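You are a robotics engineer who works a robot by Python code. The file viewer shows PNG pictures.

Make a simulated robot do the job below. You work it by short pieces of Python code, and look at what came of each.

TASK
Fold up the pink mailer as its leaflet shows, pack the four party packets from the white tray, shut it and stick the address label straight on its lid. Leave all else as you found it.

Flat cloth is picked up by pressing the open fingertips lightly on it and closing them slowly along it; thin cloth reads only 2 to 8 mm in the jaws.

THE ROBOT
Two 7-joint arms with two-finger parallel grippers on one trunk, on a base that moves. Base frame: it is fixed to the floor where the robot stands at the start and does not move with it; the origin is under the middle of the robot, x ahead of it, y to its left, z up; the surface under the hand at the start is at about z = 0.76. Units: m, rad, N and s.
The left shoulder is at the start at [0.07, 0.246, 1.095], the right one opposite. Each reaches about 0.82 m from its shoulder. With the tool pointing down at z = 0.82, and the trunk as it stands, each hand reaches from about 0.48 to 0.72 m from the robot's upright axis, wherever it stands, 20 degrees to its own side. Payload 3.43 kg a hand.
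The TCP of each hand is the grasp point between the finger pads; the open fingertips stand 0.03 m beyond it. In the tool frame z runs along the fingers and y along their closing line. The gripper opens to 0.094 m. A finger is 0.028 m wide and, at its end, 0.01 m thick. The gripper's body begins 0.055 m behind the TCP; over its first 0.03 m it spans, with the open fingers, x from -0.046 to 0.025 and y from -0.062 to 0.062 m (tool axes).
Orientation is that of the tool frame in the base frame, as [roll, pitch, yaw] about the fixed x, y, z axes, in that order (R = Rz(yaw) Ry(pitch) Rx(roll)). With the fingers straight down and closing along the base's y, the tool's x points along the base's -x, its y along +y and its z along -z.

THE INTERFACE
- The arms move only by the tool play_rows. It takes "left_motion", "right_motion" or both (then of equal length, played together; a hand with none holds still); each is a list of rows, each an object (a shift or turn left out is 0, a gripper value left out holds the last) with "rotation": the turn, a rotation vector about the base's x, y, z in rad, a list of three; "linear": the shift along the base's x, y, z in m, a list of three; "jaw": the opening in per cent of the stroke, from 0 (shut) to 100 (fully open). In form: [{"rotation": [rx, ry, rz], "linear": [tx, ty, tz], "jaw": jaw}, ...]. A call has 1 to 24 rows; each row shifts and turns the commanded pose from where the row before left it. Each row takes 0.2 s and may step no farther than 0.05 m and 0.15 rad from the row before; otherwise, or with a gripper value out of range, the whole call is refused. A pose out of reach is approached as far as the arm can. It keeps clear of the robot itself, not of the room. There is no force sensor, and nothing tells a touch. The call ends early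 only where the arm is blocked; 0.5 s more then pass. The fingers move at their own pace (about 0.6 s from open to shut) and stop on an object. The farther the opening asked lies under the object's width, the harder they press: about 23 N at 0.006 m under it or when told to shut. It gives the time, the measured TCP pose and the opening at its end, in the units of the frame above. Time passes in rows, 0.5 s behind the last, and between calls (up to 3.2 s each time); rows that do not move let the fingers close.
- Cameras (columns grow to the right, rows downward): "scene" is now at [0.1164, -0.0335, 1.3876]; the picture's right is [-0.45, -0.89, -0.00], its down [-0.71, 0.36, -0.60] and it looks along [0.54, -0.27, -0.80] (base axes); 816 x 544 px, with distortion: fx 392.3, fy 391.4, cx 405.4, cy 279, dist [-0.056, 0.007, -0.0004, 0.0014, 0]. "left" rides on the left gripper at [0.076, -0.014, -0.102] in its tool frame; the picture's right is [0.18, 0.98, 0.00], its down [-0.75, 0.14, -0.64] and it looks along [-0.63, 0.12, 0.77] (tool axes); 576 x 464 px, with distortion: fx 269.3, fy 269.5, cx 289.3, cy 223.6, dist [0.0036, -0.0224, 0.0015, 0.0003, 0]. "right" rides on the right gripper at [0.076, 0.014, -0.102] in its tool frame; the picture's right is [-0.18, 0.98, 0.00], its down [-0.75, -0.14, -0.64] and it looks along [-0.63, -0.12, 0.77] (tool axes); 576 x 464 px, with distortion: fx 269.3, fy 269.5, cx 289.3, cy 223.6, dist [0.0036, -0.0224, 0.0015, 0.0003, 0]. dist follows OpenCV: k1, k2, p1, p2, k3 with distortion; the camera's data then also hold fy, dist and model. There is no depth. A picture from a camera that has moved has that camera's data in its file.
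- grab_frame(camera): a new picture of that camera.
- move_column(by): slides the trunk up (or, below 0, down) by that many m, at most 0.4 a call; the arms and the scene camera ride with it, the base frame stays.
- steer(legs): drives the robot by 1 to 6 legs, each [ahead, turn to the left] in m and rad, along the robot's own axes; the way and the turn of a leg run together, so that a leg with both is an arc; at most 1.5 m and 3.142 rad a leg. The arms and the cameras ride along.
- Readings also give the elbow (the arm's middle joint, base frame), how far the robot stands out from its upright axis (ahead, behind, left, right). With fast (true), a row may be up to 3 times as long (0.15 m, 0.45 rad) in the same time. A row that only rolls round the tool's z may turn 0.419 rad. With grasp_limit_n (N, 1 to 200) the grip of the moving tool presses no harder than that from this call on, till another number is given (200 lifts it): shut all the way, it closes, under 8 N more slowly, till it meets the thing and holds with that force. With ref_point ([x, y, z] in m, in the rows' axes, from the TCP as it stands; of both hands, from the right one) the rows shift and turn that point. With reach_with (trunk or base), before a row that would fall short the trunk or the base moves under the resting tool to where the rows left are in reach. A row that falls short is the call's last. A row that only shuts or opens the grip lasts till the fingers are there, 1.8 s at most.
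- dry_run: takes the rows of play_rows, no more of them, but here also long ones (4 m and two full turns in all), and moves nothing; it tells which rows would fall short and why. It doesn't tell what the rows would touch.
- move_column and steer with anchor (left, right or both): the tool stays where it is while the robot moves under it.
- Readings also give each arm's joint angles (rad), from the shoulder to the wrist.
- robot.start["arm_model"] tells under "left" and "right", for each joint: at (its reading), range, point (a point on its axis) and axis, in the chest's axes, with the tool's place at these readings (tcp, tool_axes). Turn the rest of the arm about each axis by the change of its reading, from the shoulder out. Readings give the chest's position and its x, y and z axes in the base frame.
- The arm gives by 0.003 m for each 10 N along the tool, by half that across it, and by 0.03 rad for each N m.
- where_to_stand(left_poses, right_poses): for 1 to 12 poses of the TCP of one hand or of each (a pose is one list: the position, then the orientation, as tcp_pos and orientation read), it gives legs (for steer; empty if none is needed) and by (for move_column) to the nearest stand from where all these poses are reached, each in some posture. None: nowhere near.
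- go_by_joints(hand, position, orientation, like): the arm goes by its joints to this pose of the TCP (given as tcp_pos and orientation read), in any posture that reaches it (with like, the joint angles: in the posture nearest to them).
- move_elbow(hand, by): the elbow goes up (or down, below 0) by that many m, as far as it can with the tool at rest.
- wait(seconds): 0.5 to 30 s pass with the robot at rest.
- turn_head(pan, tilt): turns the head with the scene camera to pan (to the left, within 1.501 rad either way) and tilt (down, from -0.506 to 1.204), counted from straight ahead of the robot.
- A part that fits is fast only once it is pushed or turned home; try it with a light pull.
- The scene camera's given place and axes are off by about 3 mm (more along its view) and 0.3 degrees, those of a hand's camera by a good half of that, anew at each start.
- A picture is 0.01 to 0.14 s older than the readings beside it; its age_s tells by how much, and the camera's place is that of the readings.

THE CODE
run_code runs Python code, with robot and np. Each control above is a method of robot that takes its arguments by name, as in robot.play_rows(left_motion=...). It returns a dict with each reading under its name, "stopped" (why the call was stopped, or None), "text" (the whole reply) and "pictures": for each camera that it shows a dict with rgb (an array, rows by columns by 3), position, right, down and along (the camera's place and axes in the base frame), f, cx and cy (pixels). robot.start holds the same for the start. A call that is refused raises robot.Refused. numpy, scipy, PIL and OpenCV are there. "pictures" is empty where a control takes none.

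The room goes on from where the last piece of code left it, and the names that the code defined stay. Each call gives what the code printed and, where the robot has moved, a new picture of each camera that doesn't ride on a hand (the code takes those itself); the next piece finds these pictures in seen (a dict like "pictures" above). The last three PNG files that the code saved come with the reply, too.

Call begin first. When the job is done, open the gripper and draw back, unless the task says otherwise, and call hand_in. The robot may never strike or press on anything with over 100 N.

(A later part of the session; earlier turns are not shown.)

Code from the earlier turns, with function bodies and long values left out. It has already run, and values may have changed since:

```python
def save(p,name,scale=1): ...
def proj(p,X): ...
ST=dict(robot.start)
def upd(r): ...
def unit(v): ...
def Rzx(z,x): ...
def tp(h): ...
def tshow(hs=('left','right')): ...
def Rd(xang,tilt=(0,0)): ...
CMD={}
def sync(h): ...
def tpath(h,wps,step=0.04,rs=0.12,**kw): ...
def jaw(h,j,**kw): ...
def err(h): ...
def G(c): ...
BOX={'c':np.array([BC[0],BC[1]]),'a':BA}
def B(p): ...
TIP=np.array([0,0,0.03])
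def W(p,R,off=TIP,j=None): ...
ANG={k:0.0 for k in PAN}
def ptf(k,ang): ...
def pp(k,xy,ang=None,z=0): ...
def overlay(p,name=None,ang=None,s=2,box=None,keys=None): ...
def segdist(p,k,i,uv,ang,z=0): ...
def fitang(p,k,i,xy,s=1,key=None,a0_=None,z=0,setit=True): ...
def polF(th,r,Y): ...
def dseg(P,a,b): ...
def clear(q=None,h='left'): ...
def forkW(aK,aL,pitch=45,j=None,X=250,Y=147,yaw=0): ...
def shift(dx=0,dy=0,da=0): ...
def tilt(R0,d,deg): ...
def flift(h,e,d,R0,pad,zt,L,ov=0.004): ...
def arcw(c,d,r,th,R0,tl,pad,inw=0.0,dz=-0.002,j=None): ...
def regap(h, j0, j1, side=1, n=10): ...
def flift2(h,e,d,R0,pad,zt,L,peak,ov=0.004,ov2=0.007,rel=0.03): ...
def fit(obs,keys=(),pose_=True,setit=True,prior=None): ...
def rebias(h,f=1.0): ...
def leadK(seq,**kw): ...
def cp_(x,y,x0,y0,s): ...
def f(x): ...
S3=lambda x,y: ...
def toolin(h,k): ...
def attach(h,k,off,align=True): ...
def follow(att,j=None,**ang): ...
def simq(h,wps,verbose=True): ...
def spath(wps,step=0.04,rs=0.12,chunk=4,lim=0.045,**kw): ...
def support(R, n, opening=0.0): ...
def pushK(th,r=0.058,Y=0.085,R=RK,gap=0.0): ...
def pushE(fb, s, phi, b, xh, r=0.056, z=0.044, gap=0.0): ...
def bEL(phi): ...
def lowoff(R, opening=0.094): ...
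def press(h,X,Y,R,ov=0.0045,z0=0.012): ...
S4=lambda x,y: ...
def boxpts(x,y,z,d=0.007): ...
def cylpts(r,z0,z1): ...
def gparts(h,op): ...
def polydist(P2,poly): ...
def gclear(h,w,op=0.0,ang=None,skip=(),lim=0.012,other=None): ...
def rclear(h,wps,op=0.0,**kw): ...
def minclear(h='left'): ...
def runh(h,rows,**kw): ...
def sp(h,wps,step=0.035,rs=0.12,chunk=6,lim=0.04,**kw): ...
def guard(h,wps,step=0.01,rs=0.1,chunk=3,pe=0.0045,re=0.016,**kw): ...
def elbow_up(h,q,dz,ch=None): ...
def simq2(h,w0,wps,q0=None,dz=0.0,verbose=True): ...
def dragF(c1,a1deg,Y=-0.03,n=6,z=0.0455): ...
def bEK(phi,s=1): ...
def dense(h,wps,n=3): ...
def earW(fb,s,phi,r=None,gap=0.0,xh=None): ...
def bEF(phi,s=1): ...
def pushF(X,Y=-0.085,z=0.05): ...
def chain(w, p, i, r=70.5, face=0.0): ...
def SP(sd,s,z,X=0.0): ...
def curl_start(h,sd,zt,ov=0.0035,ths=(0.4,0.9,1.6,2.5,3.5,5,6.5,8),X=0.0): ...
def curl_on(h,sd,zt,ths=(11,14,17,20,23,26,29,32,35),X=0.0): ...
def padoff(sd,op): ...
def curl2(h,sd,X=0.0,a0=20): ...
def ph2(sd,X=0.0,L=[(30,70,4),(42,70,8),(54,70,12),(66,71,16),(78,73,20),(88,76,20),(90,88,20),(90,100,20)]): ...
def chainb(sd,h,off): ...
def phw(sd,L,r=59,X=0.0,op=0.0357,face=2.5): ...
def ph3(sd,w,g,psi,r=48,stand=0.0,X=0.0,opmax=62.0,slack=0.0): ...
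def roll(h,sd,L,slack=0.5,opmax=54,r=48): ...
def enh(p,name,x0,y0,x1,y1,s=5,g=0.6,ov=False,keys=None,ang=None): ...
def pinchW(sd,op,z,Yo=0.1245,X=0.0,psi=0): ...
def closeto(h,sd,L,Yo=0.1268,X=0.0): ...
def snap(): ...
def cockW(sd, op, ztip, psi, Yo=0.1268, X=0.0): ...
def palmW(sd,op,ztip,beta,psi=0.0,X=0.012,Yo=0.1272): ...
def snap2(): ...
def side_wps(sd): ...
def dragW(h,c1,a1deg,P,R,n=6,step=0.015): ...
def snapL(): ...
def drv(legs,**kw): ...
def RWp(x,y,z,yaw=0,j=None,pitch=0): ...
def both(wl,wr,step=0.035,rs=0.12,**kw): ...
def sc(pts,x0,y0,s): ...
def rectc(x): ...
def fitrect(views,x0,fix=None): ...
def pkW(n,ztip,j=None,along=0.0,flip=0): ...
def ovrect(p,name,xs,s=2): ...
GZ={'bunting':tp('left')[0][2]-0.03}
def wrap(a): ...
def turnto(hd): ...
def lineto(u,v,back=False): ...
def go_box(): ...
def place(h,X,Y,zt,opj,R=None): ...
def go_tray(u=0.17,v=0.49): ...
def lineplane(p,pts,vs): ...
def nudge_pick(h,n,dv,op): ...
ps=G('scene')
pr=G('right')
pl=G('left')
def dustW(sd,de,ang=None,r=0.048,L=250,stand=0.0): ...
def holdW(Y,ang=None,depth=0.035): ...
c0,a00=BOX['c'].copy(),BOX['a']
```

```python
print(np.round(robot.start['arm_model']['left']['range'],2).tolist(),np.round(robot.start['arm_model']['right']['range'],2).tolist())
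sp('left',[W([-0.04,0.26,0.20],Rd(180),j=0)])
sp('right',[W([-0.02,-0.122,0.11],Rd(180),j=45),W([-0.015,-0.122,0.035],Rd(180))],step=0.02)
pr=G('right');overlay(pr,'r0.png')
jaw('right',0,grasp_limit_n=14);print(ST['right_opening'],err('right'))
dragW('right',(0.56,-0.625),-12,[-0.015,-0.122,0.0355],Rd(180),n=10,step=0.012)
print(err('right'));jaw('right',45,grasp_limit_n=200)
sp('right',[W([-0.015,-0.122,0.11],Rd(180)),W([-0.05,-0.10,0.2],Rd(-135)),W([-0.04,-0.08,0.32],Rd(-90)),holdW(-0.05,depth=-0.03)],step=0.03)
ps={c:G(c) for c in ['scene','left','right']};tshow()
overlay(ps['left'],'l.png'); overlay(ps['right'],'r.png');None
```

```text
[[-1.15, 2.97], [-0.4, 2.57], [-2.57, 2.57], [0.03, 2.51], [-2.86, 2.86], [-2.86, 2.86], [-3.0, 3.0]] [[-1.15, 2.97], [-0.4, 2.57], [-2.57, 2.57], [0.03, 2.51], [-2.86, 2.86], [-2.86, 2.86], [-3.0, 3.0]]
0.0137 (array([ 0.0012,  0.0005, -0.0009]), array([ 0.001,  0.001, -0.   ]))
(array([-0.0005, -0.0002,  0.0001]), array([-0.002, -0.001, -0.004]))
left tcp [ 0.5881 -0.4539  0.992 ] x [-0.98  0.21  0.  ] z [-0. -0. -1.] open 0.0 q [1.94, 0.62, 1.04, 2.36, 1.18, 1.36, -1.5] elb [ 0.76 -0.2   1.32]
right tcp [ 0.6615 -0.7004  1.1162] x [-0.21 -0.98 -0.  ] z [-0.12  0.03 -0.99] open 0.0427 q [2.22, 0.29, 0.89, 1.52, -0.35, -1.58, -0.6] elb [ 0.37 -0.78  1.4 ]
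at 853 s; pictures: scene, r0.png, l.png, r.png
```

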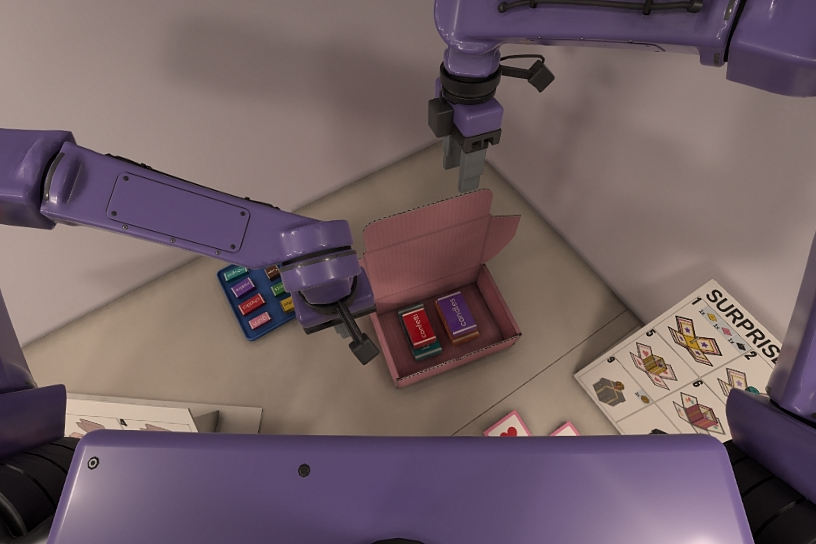

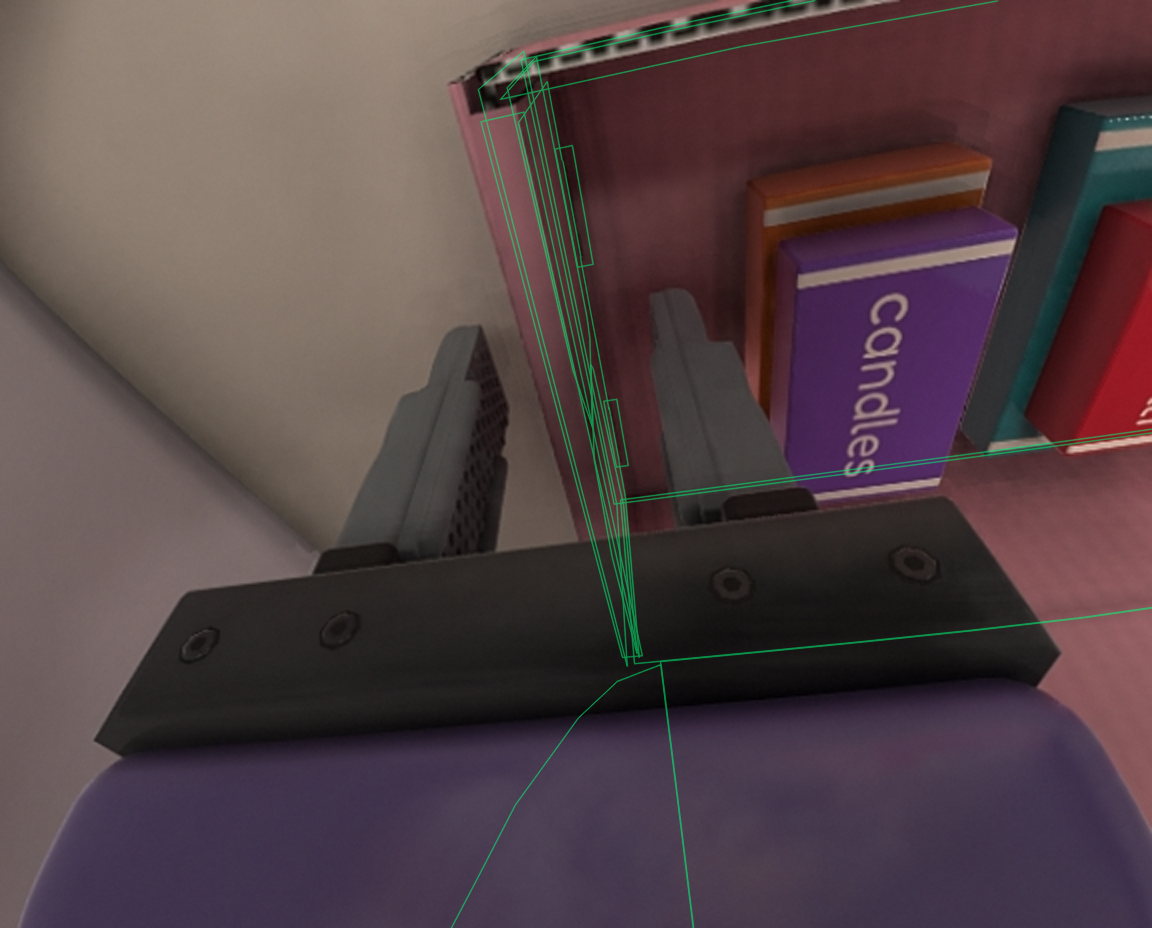

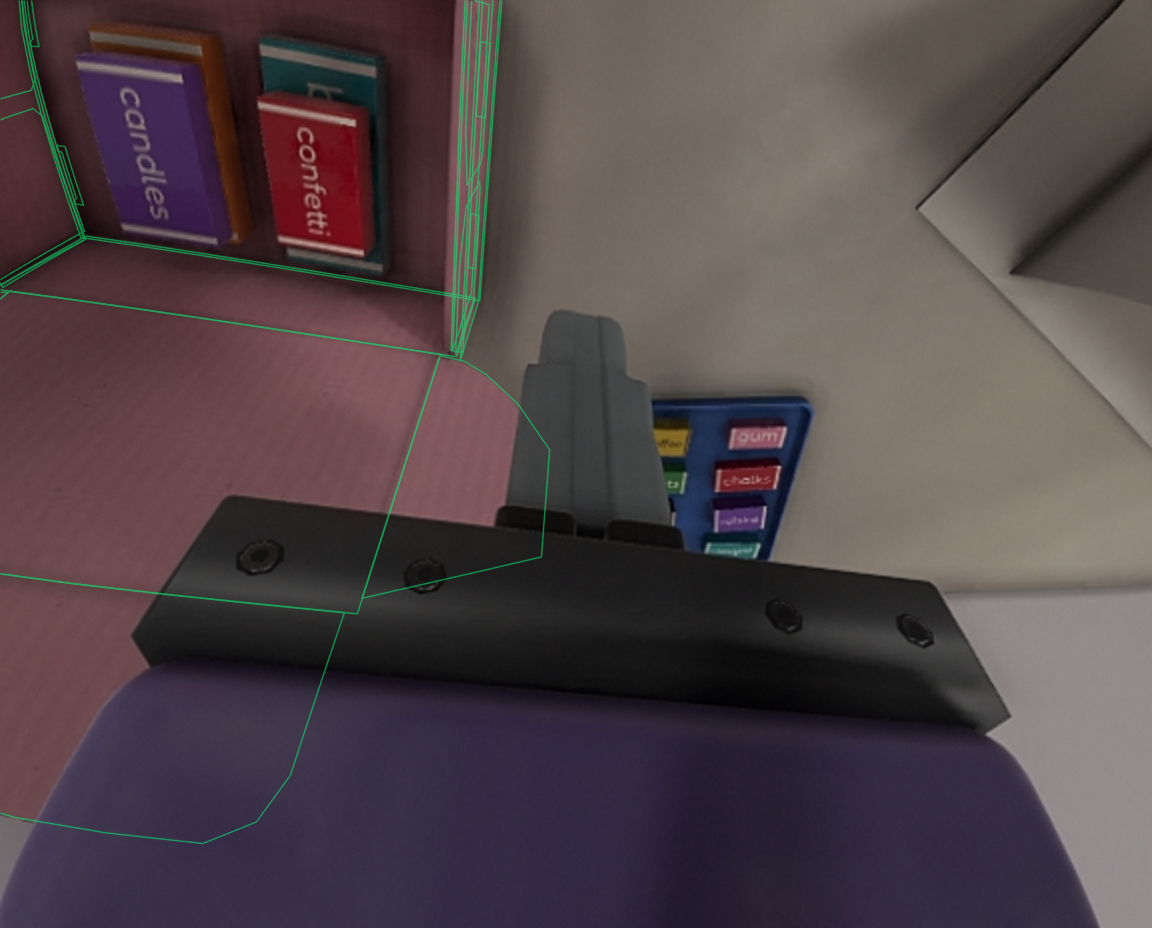

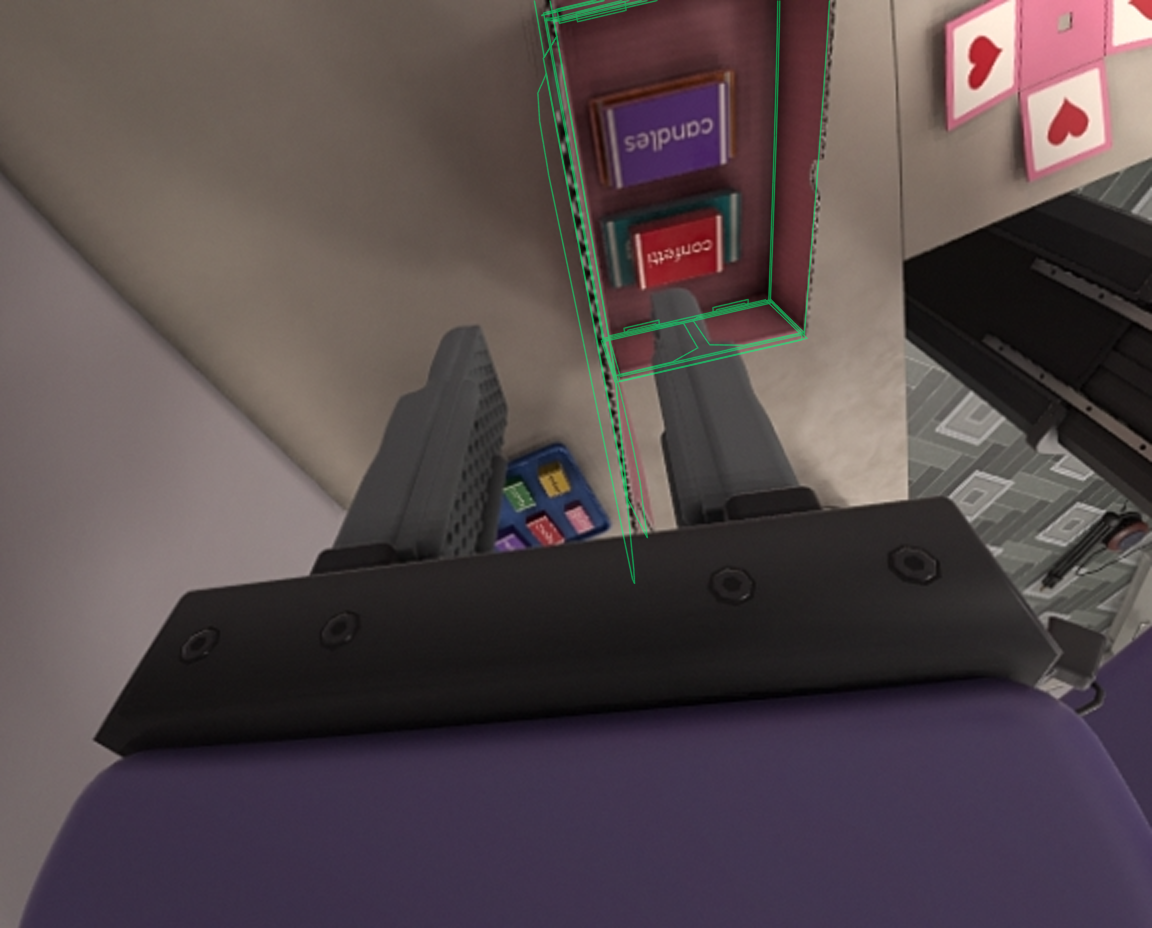

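```python
ANG['lid']=-5.2
tpath('right',[holdW(-0.05,depth=-0.01),holdW(-0.05,depth=0.032)],step=0.012)
jaw('right',0,grasp_limit_n=200);print(ST['right_opening'],err('right'))
wps=[W([0.02,0.215,0.26],Rd(180)),dustW(1,0,L=325,stand=0.014),dustW(1,0,stand=0.010)]
for w in wps: print(gclear('left',w,0,other=(tp('right'),0.006),lim=0.015))
sp('left',wps,step=0.025);print(err('left'))
ps={c:G(c) for c in ['scene','left','right']}
overlay(ps['left'],'l.png'); overlay(ps['right'],'r.png');None
```

```text
0.0067 (array([ 0.0002, -0.0011,  0.0005]), array([ 0.001,  0.002, -0.004]))
{}
{}
{'f-:dL': 15}
(array([0.0011, 0.0023, 0.0013]), array([-0.001,  0.003, -0.002]))
at 860 s; pictures: scene, l.png, r.png
```

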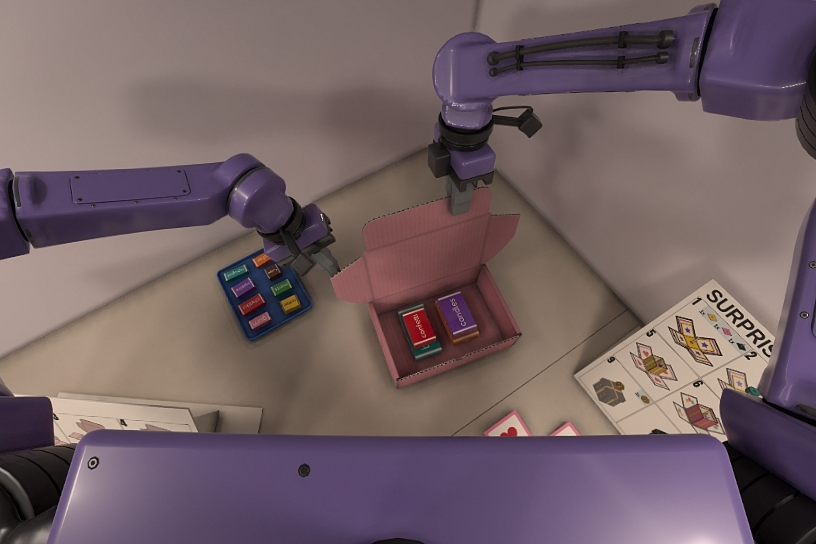

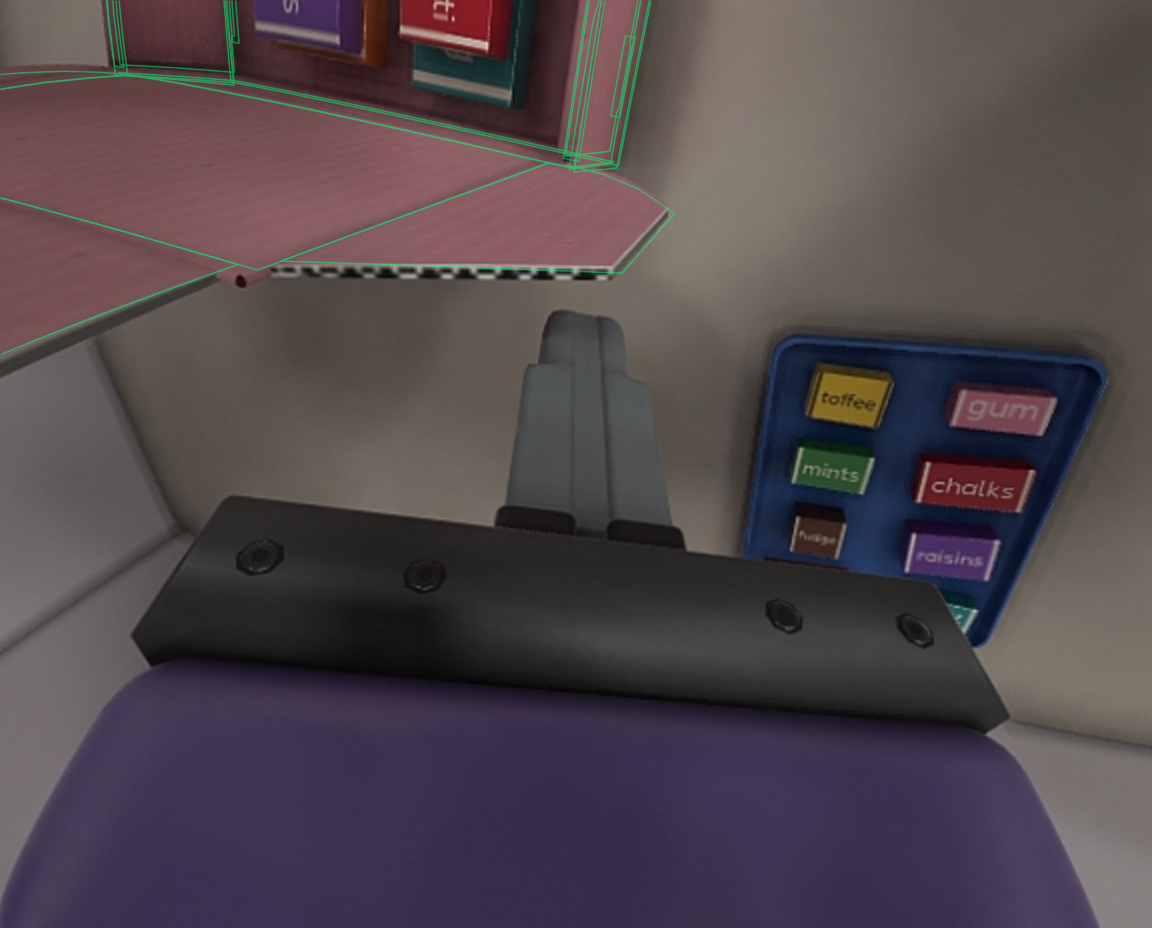

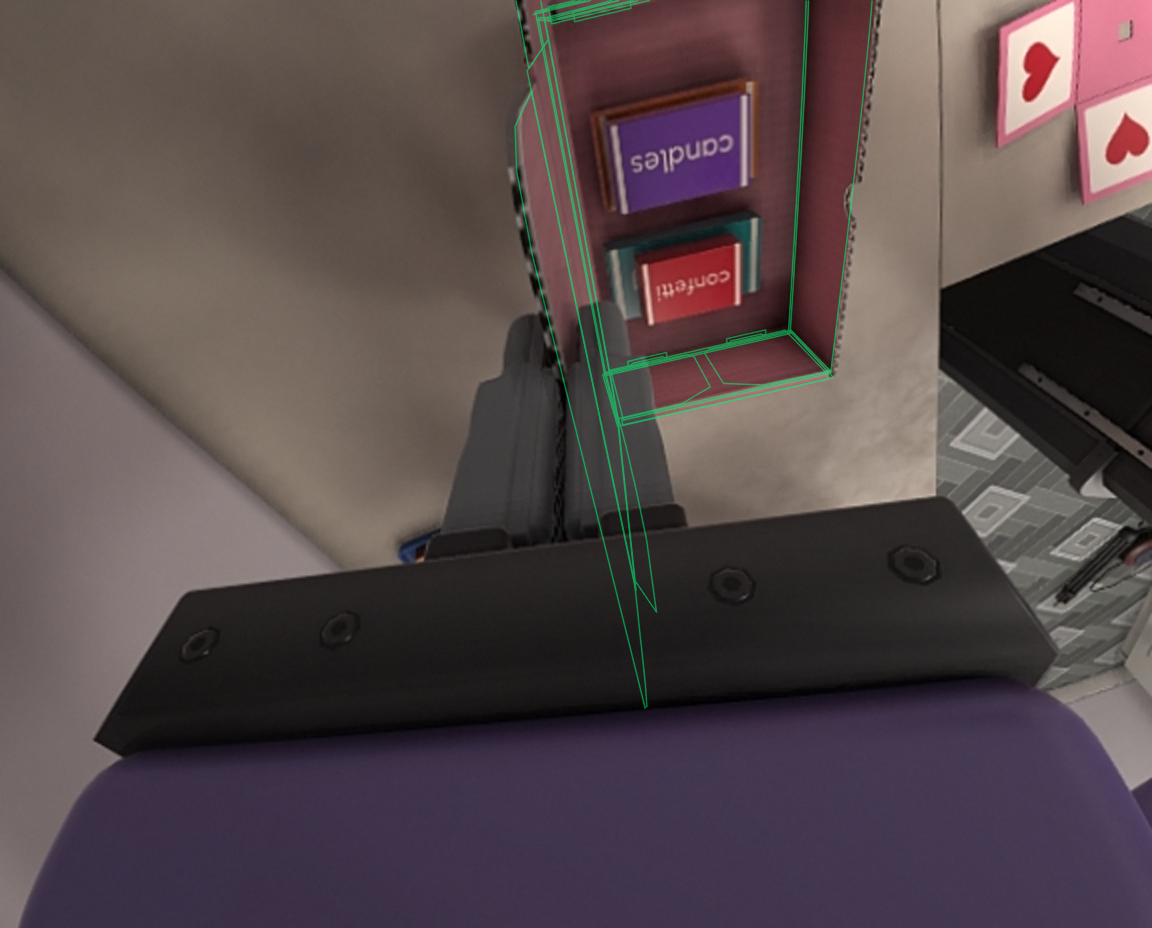

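```python
rebias('left',0.5)
ok=guard('left',[dustW(1,de,r=0.046) for de in range(0,106,15)],step=0.012,chunk=3,pe=0.005,re=0.02);print(ok,err('left'),err('right'))
pl=G('left');overlay(pl,'l1.png',ang={**ANG,'dL':105})
if ok:
    ok=guard('left',[dustW(1,de,r=0.046) for de in (115,124,132,139)],step=0.012,chunk=2,pe=0.005,re=0.02);print(ok,err('left'),err('right'))
    pl=G('left');overlay(pl,'l.png',ang={**ANG,'dL':139})
```

```text
True (array([ 0.0014,  0.0009, -0.0014]), array([ 0.007, -0.002,  0.008])) (array([-0.0012, -0.0017,  0.0008]), array([-0.   ,  0.004,  0.012]))
True (array([ 0.0006,  0.0003, -0.0007]), array([0.008, 0.006, 0.006])) (array([ 0.0003, -0.0031,  0.0003]), array([-0.006,  0.002,  0.008]))
at 867 s; pictures: scene, l1.png, l.png
```

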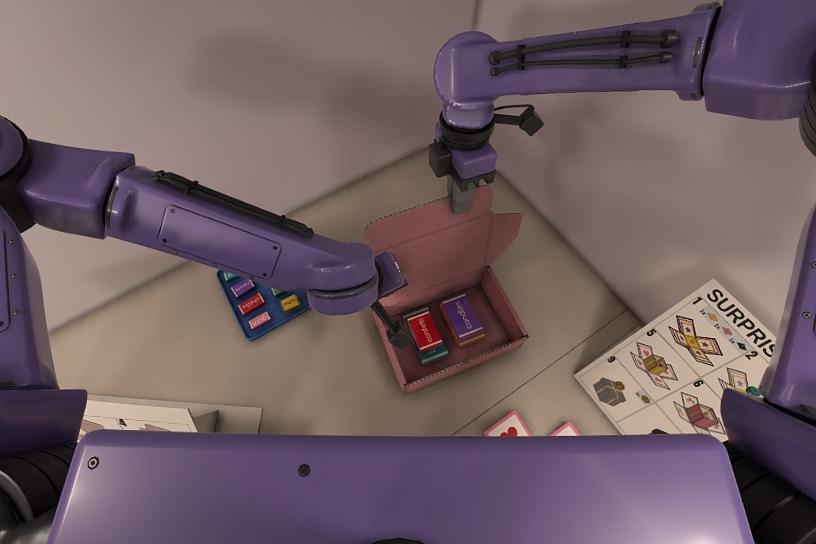

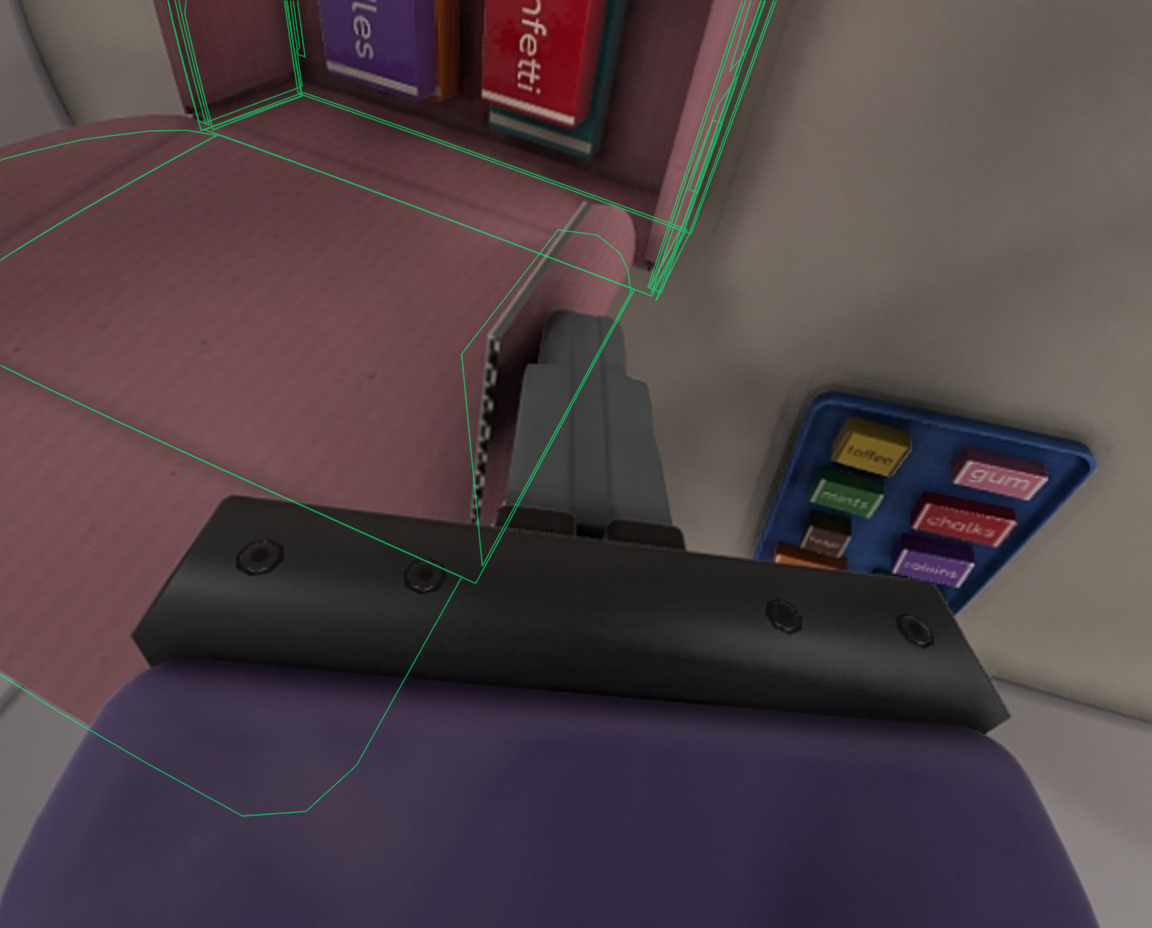

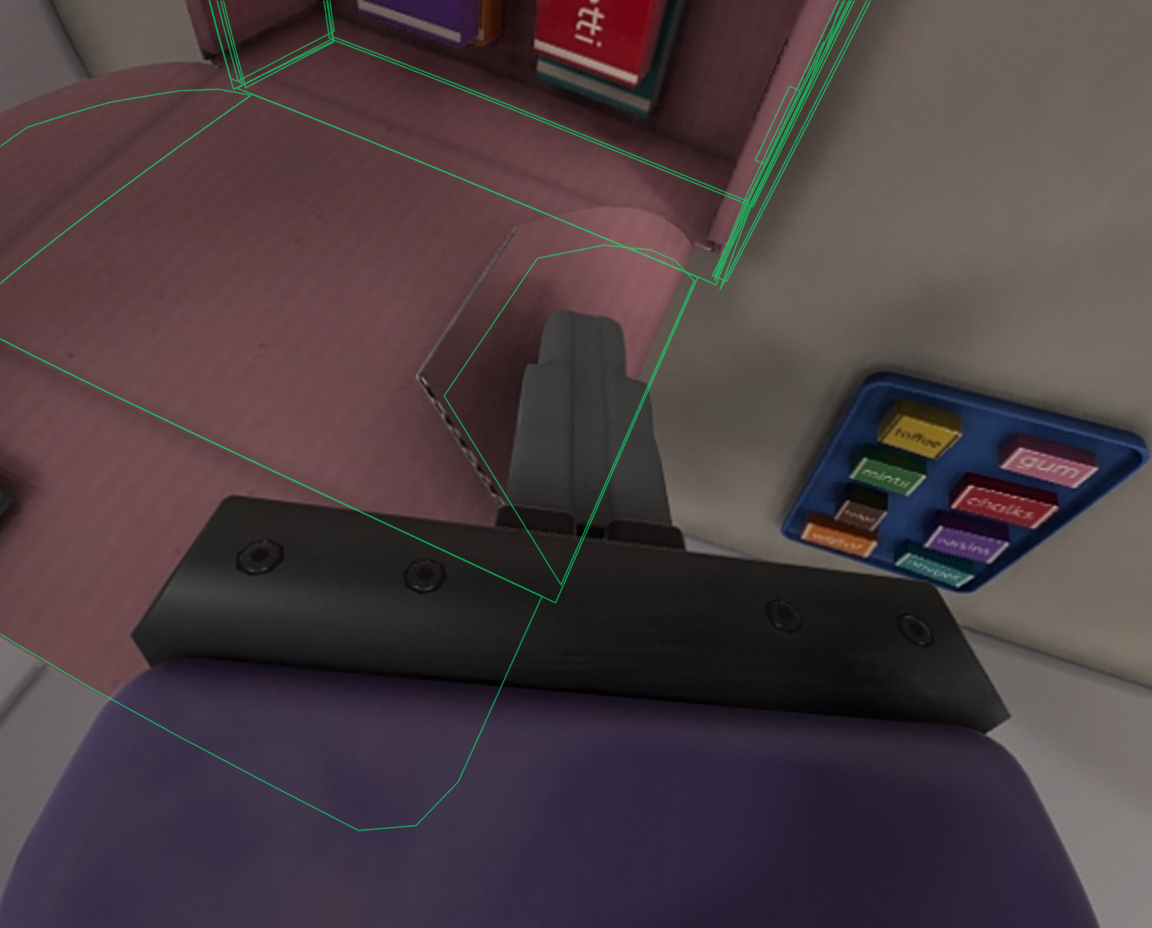

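```python
pr=G('right');ANG['dL']=139
fit([(pl,'dL',(278,175.5),(418,376),2,-1),(pl,'dL',(220,175.5),(514,229),2,-1),(pl,'pL',(77,200),(706,246),2,-2),(pl,'pR',(77,-200),(213,59),2,-2),(pl,'lid',(305,0),tuple((proj(pl,B(pp('lid',(305,0))))[0]+.5)*2-.5),2)],keys=('lid','dL'))
overlay(pl,'l.png');overlay(pr,'r.png');None
```

```text
box [ 0.5472 -0.6344] -10.05 d [-12.8  -9.4   1.9] {'lid': np.float64(-11.7), 'dL': np.float64(134.1)} res [ 0.   3.6  0.9  1.2  2.1 -1.5 -0.4  1.1 -3.2 -2.1]
at 867 s; pictures: l.png, r.png
```

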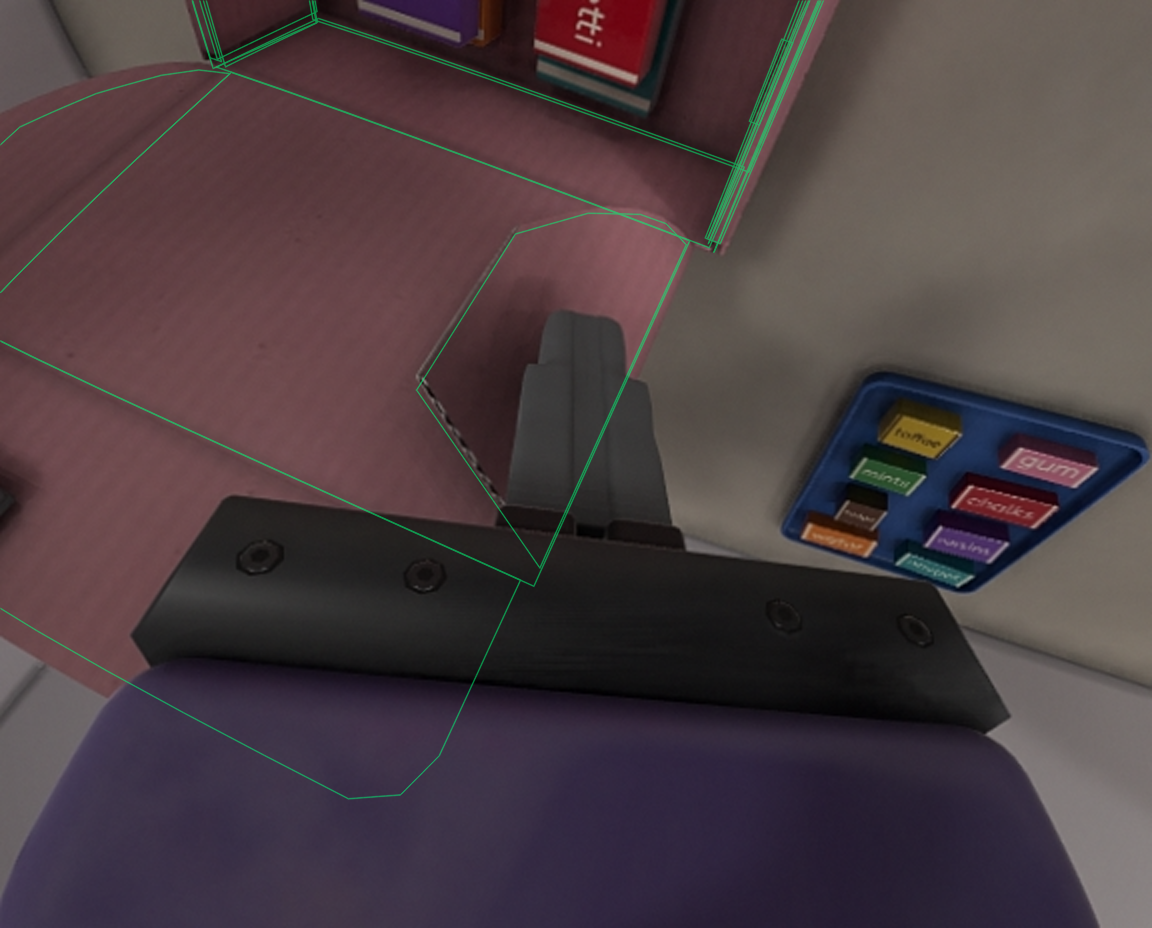

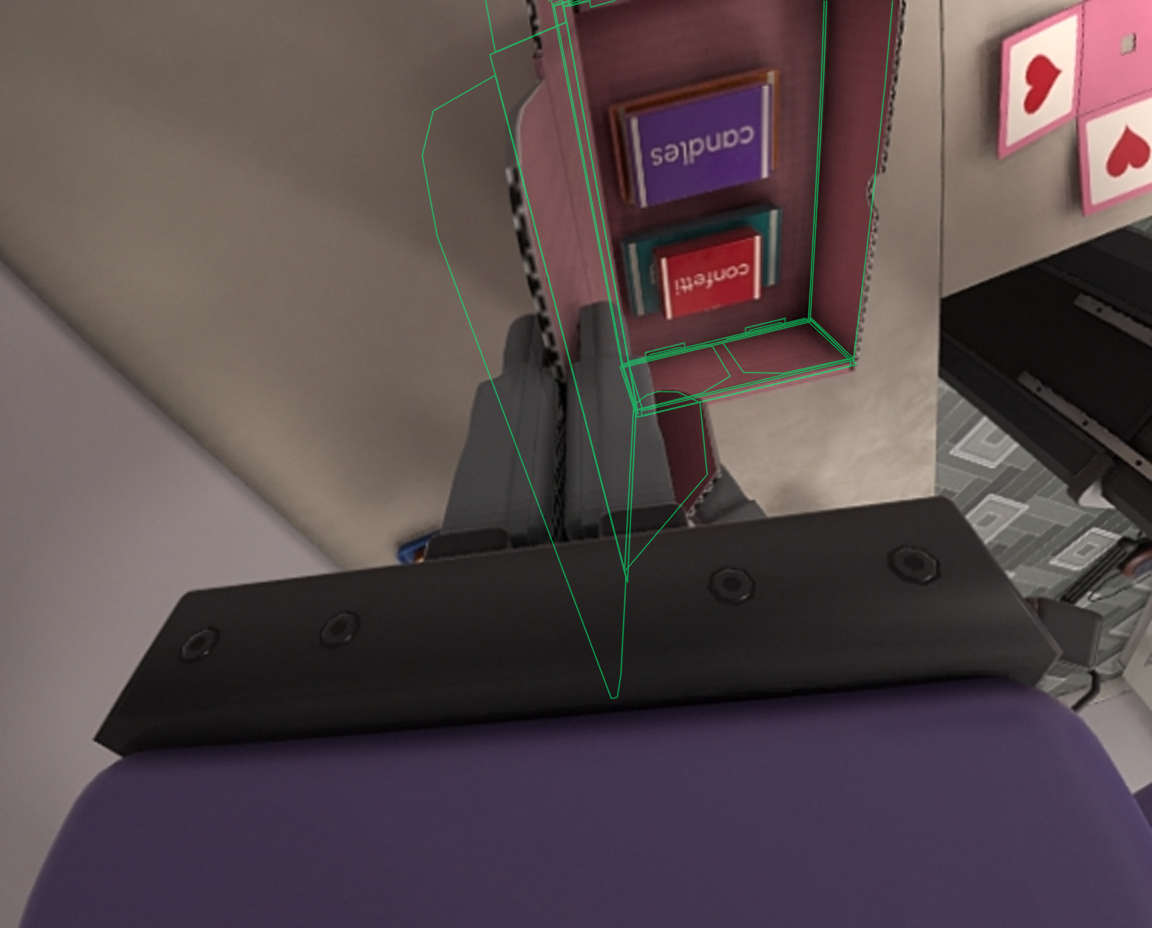

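```python
dl=CMD['left'][0]-dustW(1,132,r=0.046)[0];print(dl)
def dW(de,f=1.0,**k): w=dustW(1,de,r=0.046,**k);return (w[0]+f*dl,w[1],None)
ok=guard('left',[dW(138),dW(143)],step=0.012,chunk=2,pe=0.005,re=0.02);print(ok,err('left'))
tpath('left',[dW(130),dW(115,0.7),dW(100,0.4),dW(85,0),dW(70,0),dW(70,0,stand=0.012)],step=0.01)
ANG['dL']=92;pl=G('left');overlay(pl,'l.png');pr=G('right');overlay(pr,'r.png');None
```

```text
[ 0.0046  0.0045 -0.0036]
True (array([-0.0019,  0.0027,  0.0009]), array([0.013, 0.006, 0.012]))
at 871 s; pictures: scene, l.png, r.png
```

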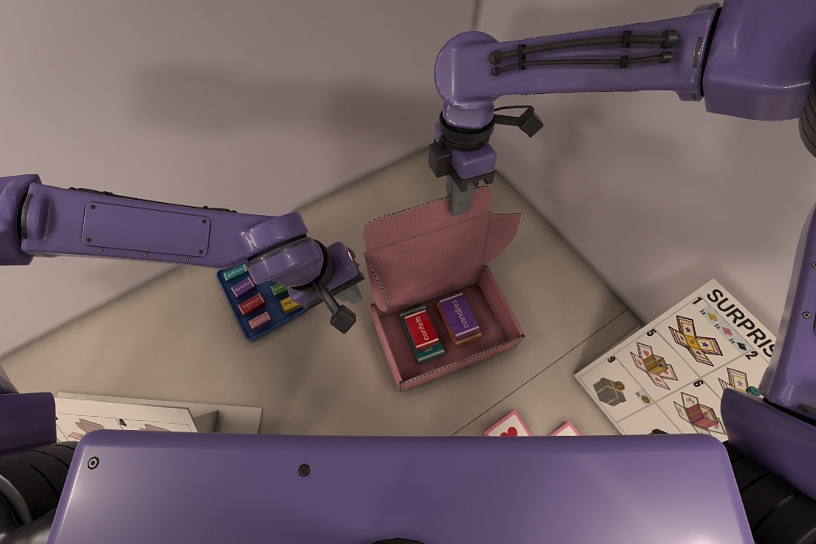

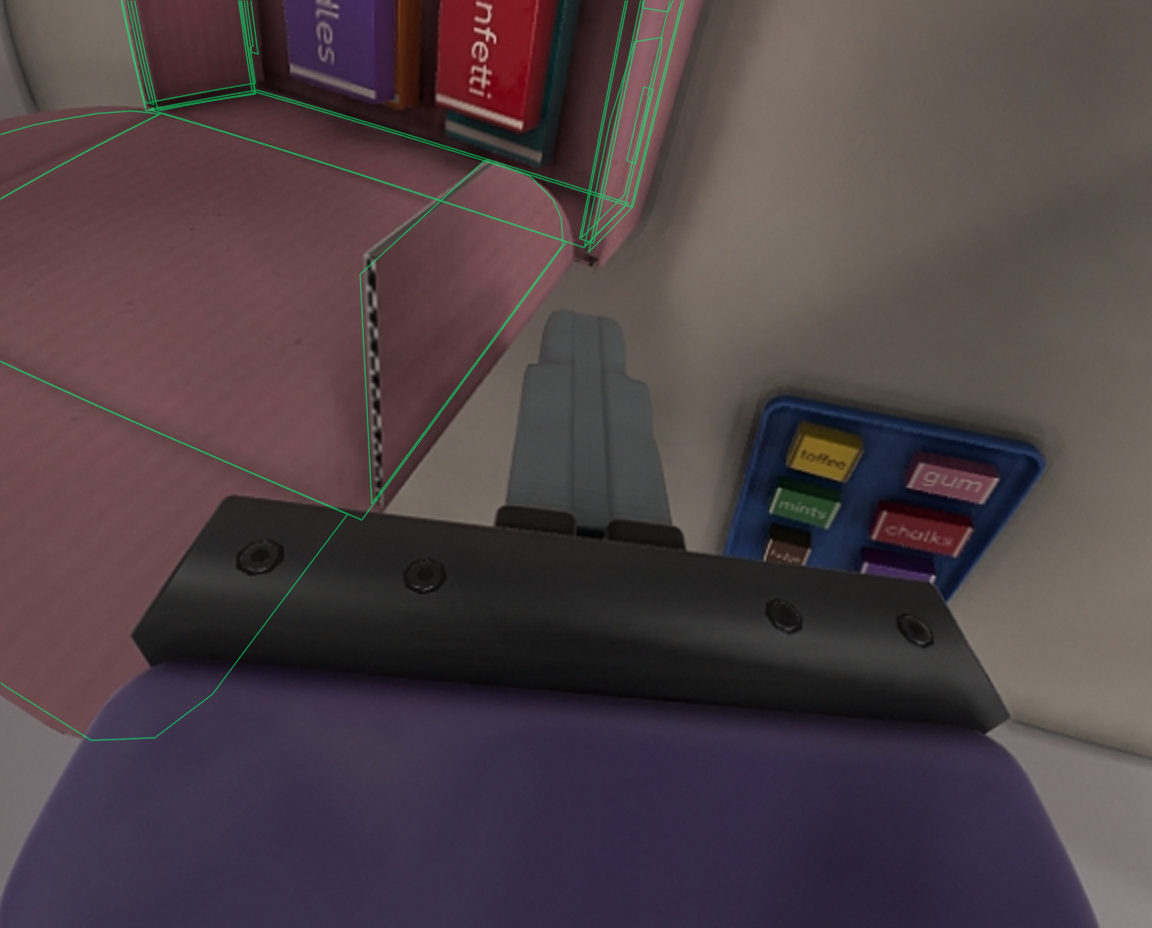

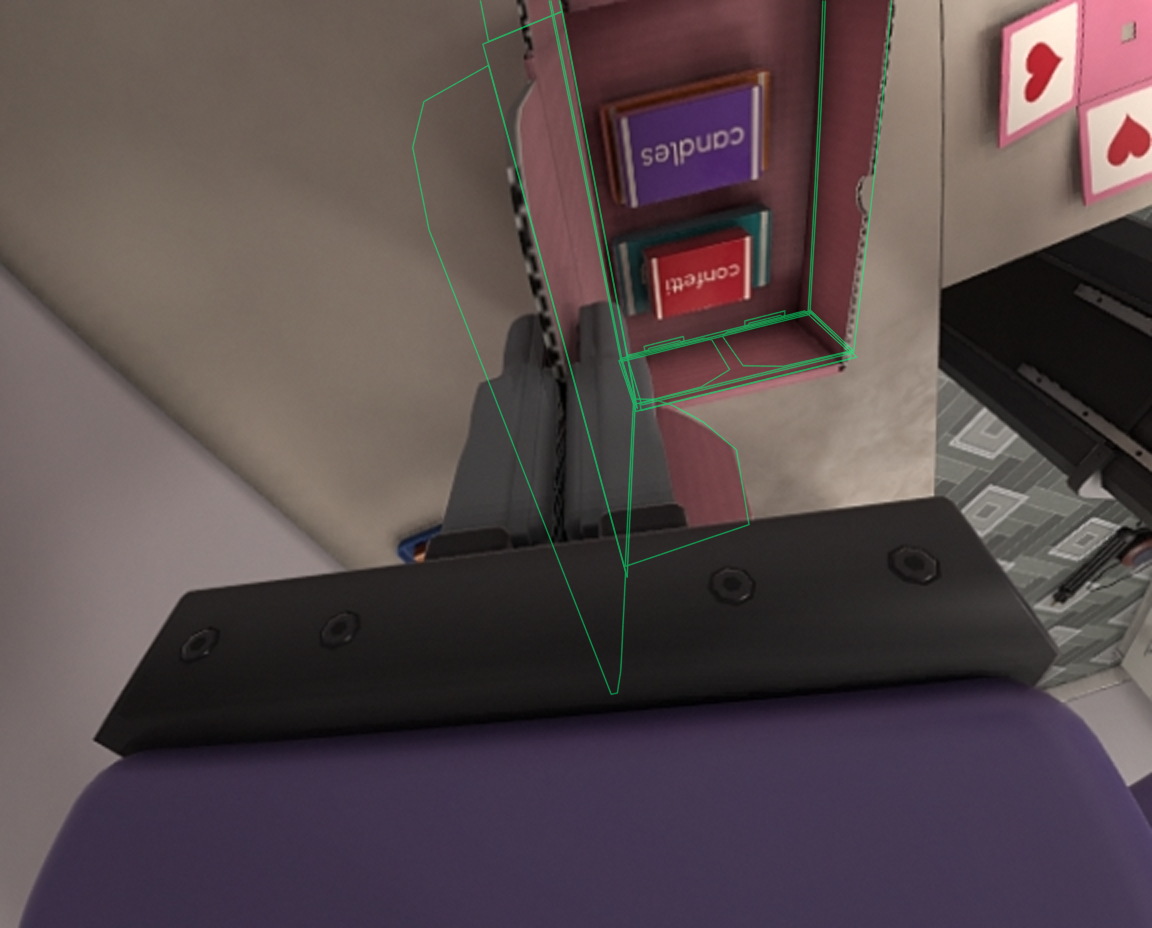

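```python
jaw('right',45)
p,R=CMD['right'];tpath('right',[(p-R.apply([0,0,0.07]),R,None)],step=0.02)
sp('right',[W([0.02,-0.10,0.32],Rd(-110)),W([-0.02,-0.17,0.26],Rd(180),j=0)],step=0.03)
sp('left',[W([0.0,0.19,0.26],Rd(180),j=45),W([-0.02,0.13,0.32],Rd(-135)),W([0.04,0.06,0.335],Rd(-90))],step=0.03)
ANG['lid']=-7
ps={c:G(c) for c in ['scene','left','right']};tshow()
overlay(ps['left'],'l.png'); overlay(ps['right'],'r.png');None
```

```text
left tcp [ 0.5957 -0.582   1.129 ] x [-0.18 -0.98 -0.  ] z [-0.  0. -1.] open 0.0427 q [2.03, 0.33, 1.36, 1.88, 1.47, 1.68, -0.21] elb [ 0.72 -0.28  1.37]
right tcp [ 0.4968 -0.8011  1.0521] x [-0.99  0.17 -0.  ] z [ 0.  0. -1.] open 0.0 q [2.69, 0.57, 0.24, 2.15, -0.64, -0.97, 0.53] elb [ 0.24 -0.8   1.45]
at 882 s; pictures: scene, l.png, r.png
```

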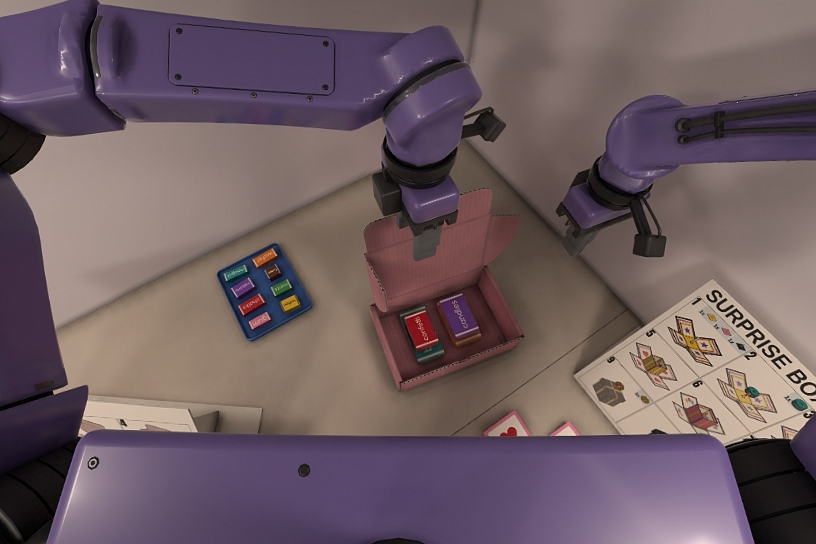

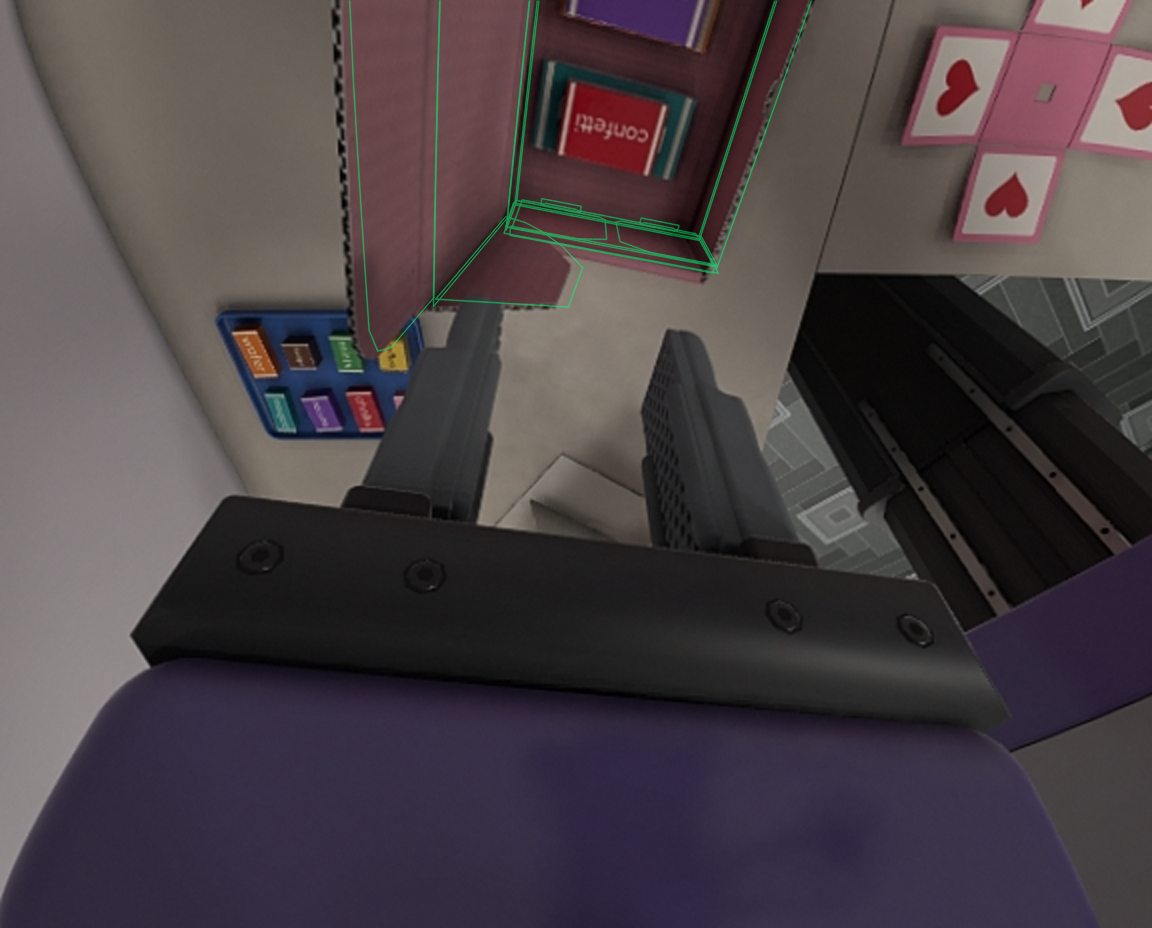

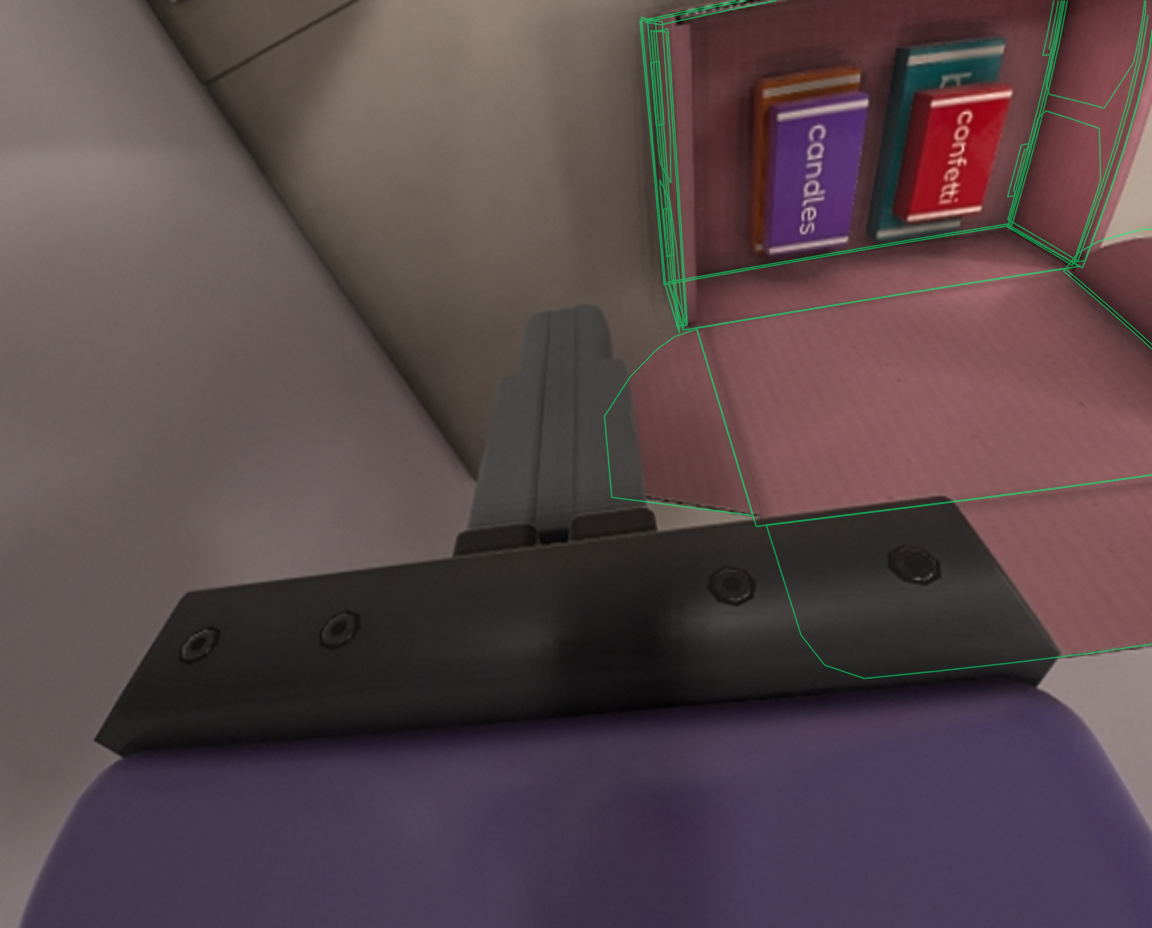

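```python
pl,pr=ps['left'],ps['right']
fit([(pr,'sR',(-81,-196.5),(667,25),2,-2),(pr,'sR',(81,-196.5),(684,331),2,-2),(pl,'sL',(-81,196.5),(705,284),2,-2),(pl,'dL',(278,175.5),(558,306),2,-1),(pl,'dL',(220,175.5),(571,263),2,-1),(pl,'tuck',3,(337,60),2,-1),(pl,'tuck',3,(346,280),2,-1),(pr,'dR',(299,-111.5),(757,516),2,-1),(pl,'lid',2,(437,150),2,0)][:8],keys=('lid','tuck','dL'))
overlay(pl,'l0.png')
sp('left',[holdW(0.04,depth=-0.04),holdW(0.04,depth=-0.012)],step=0.02)
pl=G('left');overlay(pl,'l.png');None
```

```text
box [ 0.5526 -0.6295] -11.3 d [ 5.4  4.9 -1.2] {'lid': np.float64(-6.3), 'tuck': np.float64(-1.2), 'dL': np.float64(97.6)} res [ 0.2 -1.4 -1.2  2.  -0.4 -0.9 -0.3 -1.2  0.6  1.1  0.5 -0.5  1.7  0.1]
at 885 s; pictures: scene, l0.png, l.png
```

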